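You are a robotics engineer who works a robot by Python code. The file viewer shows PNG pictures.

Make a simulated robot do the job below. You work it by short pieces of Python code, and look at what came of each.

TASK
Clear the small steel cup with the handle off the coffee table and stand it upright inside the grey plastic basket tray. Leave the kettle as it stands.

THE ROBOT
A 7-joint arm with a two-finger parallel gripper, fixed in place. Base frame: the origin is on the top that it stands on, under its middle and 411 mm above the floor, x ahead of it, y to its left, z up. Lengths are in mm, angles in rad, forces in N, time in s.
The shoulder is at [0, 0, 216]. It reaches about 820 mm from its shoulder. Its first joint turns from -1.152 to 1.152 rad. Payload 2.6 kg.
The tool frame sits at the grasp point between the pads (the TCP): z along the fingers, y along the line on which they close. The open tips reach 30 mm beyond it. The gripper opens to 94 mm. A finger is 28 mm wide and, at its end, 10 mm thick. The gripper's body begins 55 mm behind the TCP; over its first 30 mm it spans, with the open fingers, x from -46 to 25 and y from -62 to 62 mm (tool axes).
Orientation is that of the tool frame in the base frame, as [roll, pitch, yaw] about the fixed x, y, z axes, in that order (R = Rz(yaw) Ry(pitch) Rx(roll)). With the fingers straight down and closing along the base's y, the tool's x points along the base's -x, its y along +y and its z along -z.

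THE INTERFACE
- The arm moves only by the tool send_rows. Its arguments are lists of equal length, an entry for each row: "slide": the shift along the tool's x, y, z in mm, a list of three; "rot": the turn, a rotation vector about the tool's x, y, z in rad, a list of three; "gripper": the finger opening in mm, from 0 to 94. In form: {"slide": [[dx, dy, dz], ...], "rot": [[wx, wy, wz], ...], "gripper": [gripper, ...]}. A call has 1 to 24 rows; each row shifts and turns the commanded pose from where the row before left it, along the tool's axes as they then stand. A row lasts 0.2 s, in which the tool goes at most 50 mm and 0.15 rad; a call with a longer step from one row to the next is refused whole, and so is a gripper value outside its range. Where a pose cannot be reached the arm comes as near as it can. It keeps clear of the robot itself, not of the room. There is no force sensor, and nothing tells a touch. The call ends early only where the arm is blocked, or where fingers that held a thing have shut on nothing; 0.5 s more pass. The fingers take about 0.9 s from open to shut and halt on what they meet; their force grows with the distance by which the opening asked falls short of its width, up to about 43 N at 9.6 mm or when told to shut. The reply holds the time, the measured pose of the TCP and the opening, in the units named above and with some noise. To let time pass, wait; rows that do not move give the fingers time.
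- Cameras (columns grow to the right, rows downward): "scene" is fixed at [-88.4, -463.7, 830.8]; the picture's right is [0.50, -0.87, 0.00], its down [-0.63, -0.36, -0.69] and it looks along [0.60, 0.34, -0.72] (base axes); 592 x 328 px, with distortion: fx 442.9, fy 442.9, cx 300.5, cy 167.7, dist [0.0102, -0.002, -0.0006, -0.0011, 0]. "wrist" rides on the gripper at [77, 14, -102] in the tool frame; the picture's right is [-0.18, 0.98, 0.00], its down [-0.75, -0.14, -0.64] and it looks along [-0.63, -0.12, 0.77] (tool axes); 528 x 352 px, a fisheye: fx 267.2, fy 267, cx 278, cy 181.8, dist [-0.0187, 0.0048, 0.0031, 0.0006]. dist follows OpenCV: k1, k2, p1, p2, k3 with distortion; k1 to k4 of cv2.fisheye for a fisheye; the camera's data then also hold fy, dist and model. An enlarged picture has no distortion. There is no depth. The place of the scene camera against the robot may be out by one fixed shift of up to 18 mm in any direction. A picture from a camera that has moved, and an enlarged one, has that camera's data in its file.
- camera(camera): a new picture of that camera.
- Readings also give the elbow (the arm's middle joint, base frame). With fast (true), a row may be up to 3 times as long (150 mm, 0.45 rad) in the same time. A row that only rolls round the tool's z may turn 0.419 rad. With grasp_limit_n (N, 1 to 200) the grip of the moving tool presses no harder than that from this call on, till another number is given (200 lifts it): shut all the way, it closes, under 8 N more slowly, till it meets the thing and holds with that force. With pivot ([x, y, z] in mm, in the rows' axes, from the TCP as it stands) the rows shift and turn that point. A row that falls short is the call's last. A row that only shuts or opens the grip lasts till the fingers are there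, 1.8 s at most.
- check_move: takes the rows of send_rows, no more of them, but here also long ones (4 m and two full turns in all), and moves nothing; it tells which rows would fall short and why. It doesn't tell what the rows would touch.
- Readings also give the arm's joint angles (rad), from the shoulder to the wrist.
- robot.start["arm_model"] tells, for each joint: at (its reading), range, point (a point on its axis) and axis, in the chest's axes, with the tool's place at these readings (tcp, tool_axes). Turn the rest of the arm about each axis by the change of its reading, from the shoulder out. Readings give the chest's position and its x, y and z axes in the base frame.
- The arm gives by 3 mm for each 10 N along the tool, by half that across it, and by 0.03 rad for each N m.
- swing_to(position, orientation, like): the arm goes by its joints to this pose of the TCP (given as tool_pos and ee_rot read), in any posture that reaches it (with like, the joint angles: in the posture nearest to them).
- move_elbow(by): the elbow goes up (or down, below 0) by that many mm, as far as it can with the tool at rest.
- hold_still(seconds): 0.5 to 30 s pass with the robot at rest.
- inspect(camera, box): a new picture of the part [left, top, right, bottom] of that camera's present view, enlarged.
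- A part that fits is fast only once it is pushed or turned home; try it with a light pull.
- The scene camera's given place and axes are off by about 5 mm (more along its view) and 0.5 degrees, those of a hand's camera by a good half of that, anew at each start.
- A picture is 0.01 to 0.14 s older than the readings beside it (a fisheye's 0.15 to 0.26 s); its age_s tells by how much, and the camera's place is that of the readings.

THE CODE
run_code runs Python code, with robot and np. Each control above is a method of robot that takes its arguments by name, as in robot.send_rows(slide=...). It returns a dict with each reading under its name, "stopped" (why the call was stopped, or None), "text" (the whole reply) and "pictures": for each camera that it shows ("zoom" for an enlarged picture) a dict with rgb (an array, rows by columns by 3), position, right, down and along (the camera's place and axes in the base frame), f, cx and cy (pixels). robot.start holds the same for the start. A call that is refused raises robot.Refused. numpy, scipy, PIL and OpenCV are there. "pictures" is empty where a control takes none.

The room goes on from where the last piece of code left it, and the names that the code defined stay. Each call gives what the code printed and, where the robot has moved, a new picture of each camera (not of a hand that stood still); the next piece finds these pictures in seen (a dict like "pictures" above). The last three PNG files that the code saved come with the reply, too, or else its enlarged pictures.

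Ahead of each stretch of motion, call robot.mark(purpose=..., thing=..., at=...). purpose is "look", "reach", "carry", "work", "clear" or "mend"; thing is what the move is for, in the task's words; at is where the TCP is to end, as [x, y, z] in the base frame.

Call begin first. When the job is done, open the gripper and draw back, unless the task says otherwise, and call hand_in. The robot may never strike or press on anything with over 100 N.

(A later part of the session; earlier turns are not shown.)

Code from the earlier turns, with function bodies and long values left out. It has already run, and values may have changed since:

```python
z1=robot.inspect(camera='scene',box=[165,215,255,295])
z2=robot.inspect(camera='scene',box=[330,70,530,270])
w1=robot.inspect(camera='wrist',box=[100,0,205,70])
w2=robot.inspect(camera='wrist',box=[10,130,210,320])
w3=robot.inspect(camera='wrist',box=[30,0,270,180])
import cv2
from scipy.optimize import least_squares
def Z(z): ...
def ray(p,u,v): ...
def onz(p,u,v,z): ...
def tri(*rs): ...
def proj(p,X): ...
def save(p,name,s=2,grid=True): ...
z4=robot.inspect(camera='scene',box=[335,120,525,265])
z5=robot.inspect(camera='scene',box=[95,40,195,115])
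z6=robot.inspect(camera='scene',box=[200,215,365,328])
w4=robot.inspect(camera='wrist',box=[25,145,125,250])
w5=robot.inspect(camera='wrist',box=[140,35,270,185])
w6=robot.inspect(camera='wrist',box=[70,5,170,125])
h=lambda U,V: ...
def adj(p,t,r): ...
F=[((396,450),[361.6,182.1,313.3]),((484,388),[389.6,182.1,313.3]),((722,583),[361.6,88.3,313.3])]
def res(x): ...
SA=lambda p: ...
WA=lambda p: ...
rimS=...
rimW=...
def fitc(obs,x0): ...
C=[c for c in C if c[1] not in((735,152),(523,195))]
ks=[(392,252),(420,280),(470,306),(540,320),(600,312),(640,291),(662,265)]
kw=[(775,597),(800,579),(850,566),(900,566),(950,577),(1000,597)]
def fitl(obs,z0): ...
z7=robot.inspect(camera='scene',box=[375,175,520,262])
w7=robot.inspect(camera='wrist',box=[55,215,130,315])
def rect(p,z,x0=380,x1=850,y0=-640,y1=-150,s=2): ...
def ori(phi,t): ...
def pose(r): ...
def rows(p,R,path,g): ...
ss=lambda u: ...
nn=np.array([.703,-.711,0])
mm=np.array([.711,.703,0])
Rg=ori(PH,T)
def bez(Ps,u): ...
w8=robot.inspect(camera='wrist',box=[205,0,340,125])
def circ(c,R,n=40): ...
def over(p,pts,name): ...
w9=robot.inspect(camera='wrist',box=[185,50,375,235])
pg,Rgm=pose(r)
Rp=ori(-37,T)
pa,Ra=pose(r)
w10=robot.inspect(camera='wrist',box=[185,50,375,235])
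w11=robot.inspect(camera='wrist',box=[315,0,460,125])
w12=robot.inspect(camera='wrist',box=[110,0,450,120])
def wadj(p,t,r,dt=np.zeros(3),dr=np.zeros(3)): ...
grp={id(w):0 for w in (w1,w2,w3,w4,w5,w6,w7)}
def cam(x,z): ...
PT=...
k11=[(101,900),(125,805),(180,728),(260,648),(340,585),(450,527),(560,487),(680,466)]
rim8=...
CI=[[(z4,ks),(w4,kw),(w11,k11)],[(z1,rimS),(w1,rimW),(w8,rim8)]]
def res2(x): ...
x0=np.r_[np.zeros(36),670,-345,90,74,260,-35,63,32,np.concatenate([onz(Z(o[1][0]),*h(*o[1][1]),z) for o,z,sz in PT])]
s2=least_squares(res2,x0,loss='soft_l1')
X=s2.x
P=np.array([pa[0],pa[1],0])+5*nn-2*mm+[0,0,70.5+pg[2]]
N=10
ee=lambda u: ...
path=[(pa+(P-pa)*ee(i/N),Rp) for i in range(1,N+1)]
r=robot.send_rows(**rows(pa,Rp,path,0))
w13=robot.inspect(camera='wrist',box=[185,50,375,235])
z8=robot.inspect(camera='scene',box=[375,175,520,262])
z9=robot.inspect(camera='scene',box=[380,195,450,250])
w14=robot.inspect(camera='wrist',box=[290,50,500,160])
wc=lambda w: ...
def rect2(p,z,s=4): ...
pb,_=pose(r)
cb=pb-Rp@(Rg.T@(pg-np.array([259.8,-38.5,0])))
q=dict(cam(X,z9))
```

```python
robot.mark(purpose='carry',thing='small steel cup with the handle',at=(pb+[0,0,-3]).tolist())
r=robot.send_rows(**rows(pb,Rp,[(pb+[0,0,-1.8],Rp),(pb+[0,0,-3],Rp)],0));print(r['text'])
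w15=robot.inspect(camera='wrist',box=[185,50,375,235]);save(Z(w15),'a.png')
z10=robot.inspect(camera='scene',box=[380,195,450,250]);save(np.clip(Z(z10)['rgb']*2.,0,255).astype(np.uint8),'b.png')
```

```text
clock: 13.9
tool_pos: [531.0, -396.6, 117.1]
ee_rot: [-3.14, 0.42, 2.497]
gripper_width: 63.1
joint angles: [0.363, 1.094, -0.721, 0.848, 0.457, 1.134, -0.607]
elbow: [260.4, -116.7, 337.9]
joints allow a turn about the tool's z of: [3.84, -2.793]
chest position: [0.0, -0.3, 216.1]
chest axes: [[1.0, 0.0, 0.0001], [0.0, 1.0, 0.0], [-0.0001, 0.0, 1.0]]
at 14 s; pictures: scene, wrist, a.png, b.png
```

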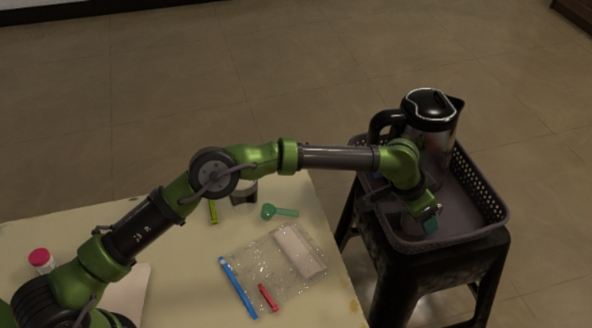

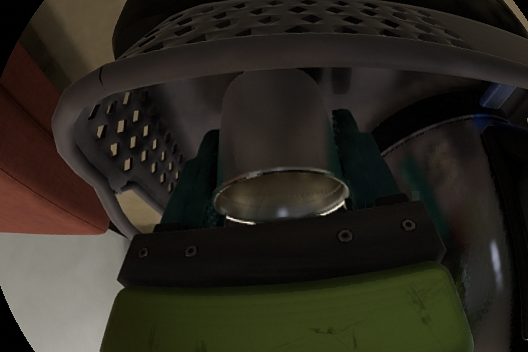

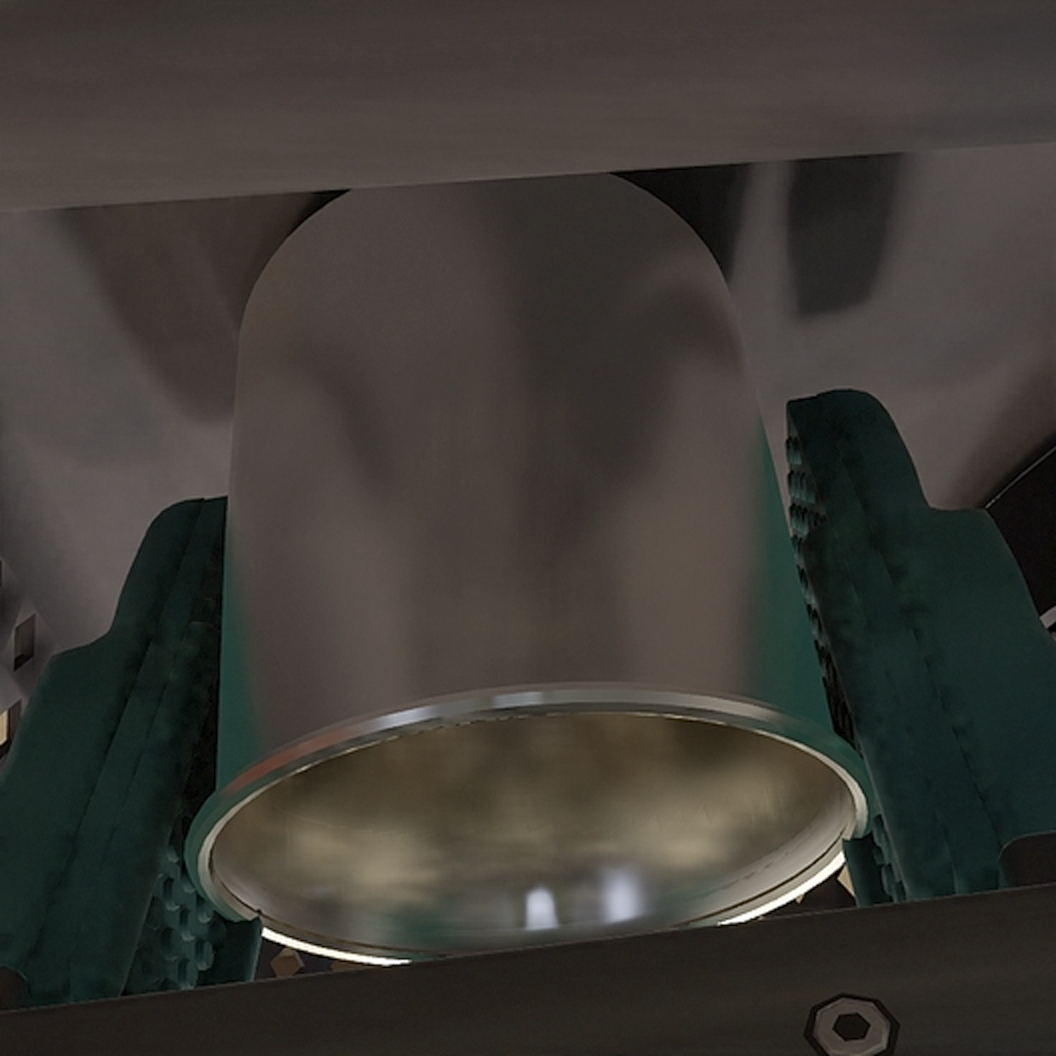

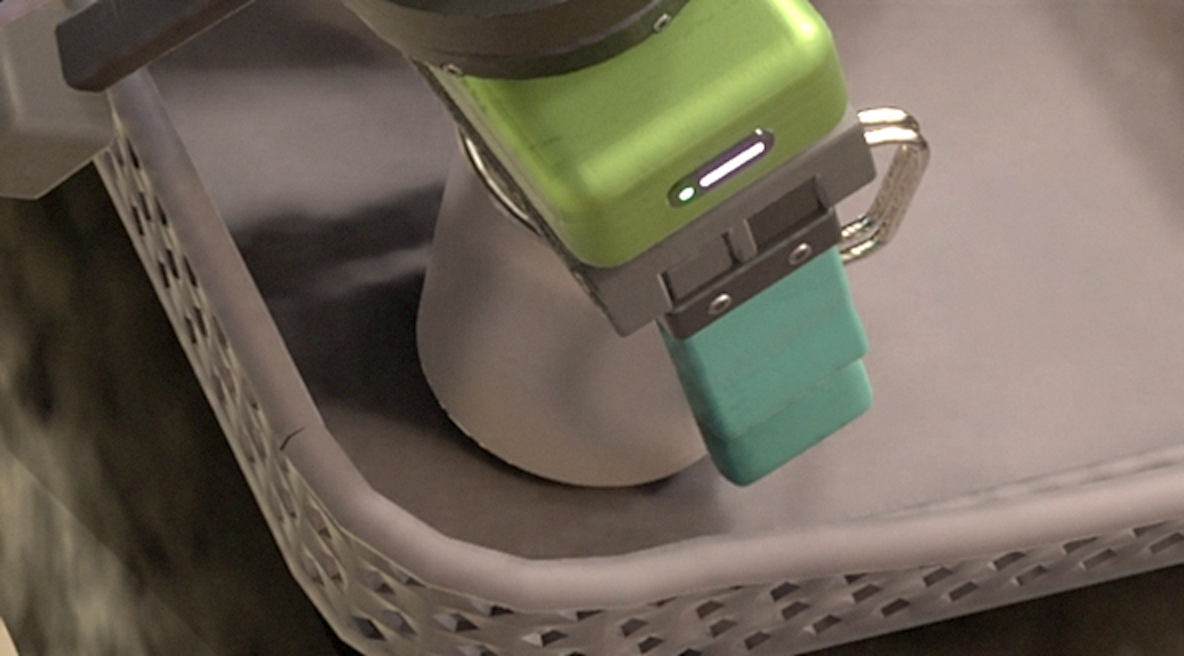

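```python
pb,_=pose(r)
E=pb-150*Rp[:,2]
N=8
path=[(pb,Rp)]+[(pb+(E-pb)*ss(i/N),Rp) for i in range(1,N+1)]
rw_=rows(pb,Rp,path,82)
chk=robot.check_move(**rw_)['text'];print(chk)
if 'every row' in chk:
    robot.mark(purpose='clear',thing='small steel cup with the handle',at=E.tolist())
    r=robot.send_rows(**rw_);print(r['text'])
z11=robot.inspect(camera='scene',box=[330,70,530,270]);save(np.vstack([Z(z2)['rgb'],Z(z11)['rgb']]),'a.png')
z12=robot.inspect(camera='scene',box=[200,215,365,328]);save(np.vstack([Z(z6)['rgb'],Z(z12)['rgb']]),'b.png',1)
```

```text
every row is in reach
clock: 16.7
tool_pos: [481.6, -359.5, 251.2]
ee_rot: [3.141, 0.42, 2.497]
gripper_width: 81.9
joint angles: [0.244, 0.756, -0.789, 1.054, 0.269, 1.304, -0.665]
elbow: [210.9, -74.4, 425.7]
joints allow a turn about the tool's z of: [4.189, -2.618]
chest position: [0.0, -0.3, 216.1]
chest axes: [[1.0, 0.0, 0.0], [0.0, 1.0, 0.0], [0.0, 0.0, 1.0]]
at 17 s; pictures: scene, wrist, a.png, b.png
```

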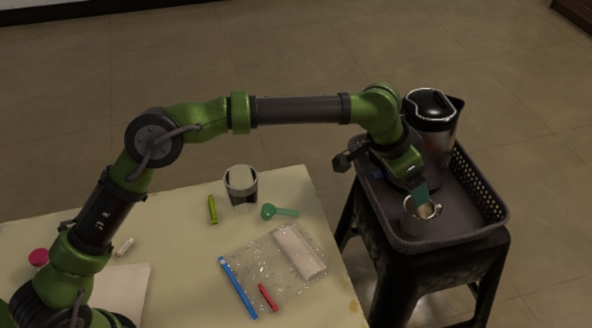

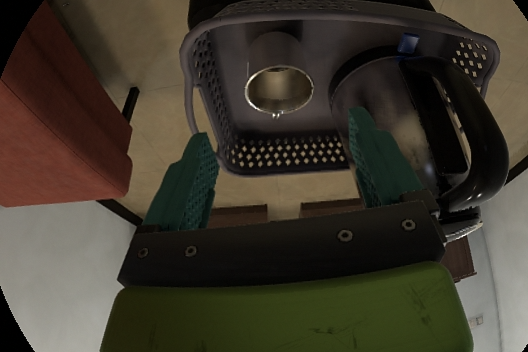

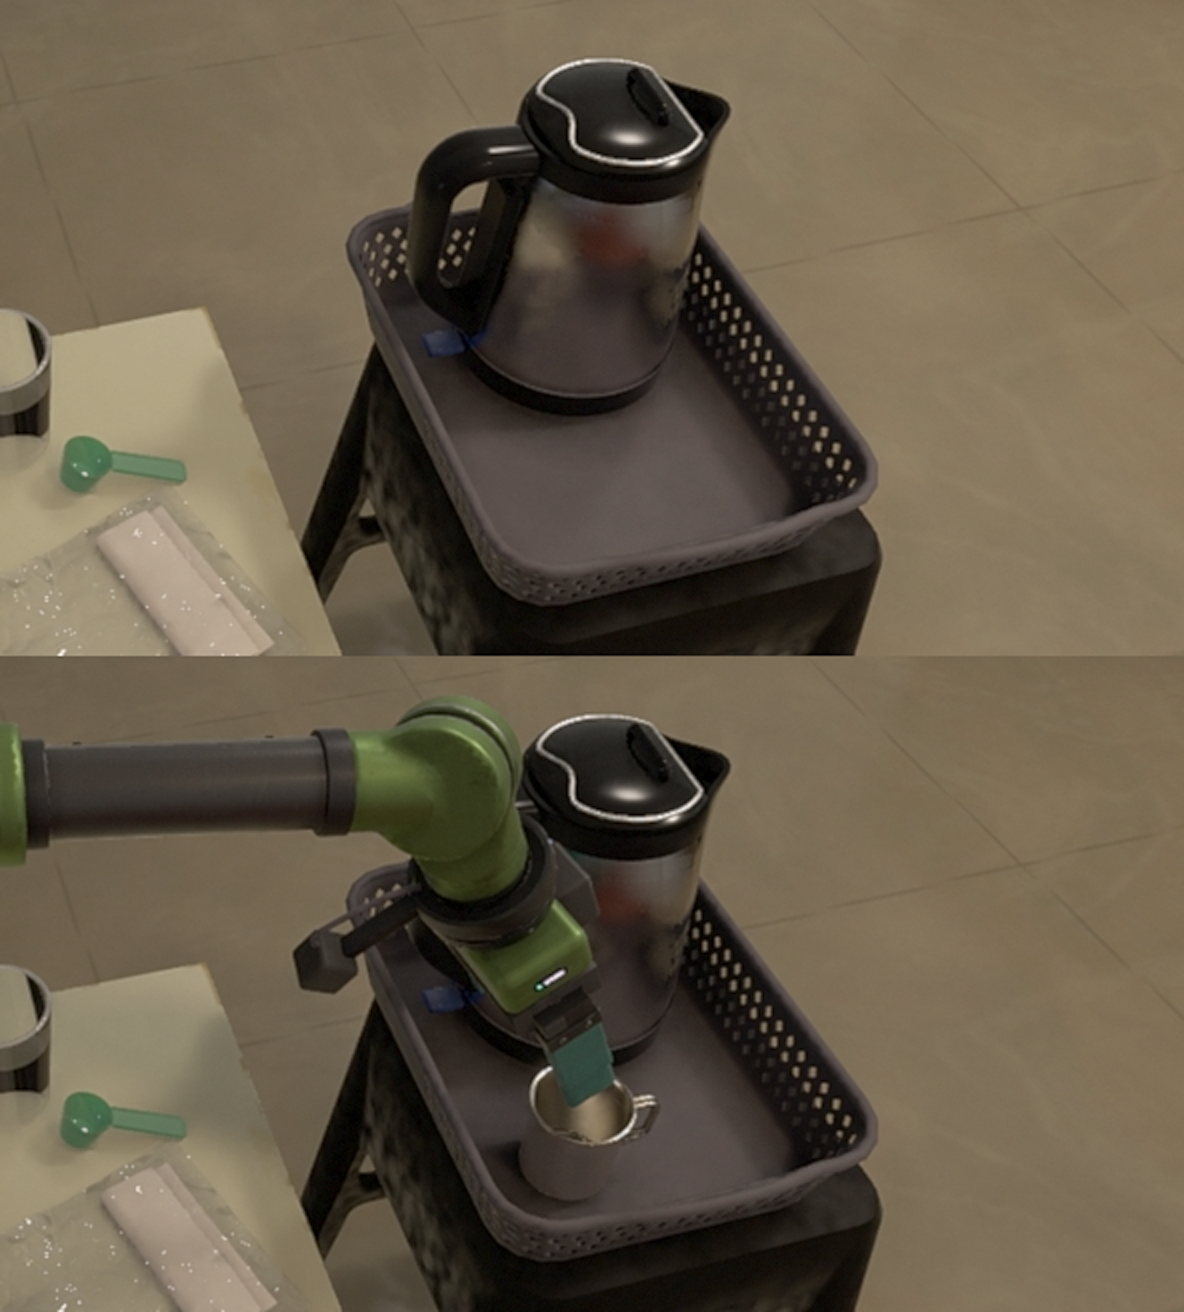

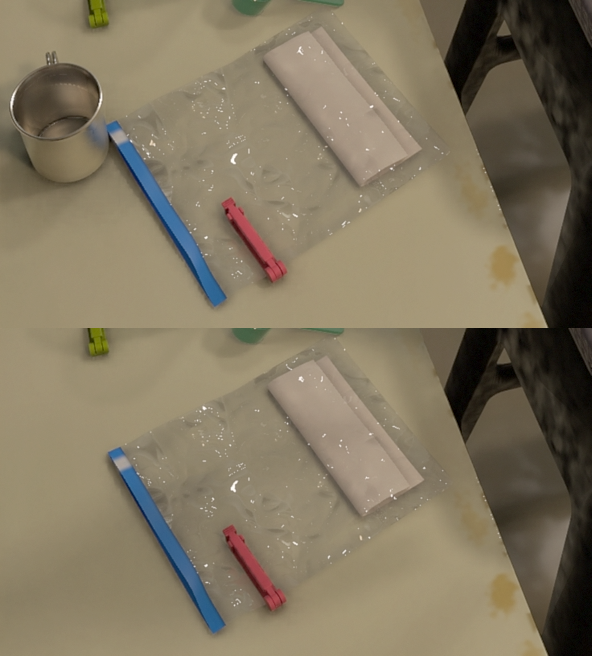

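Request:
hand_in()

```text
Handed in.
```

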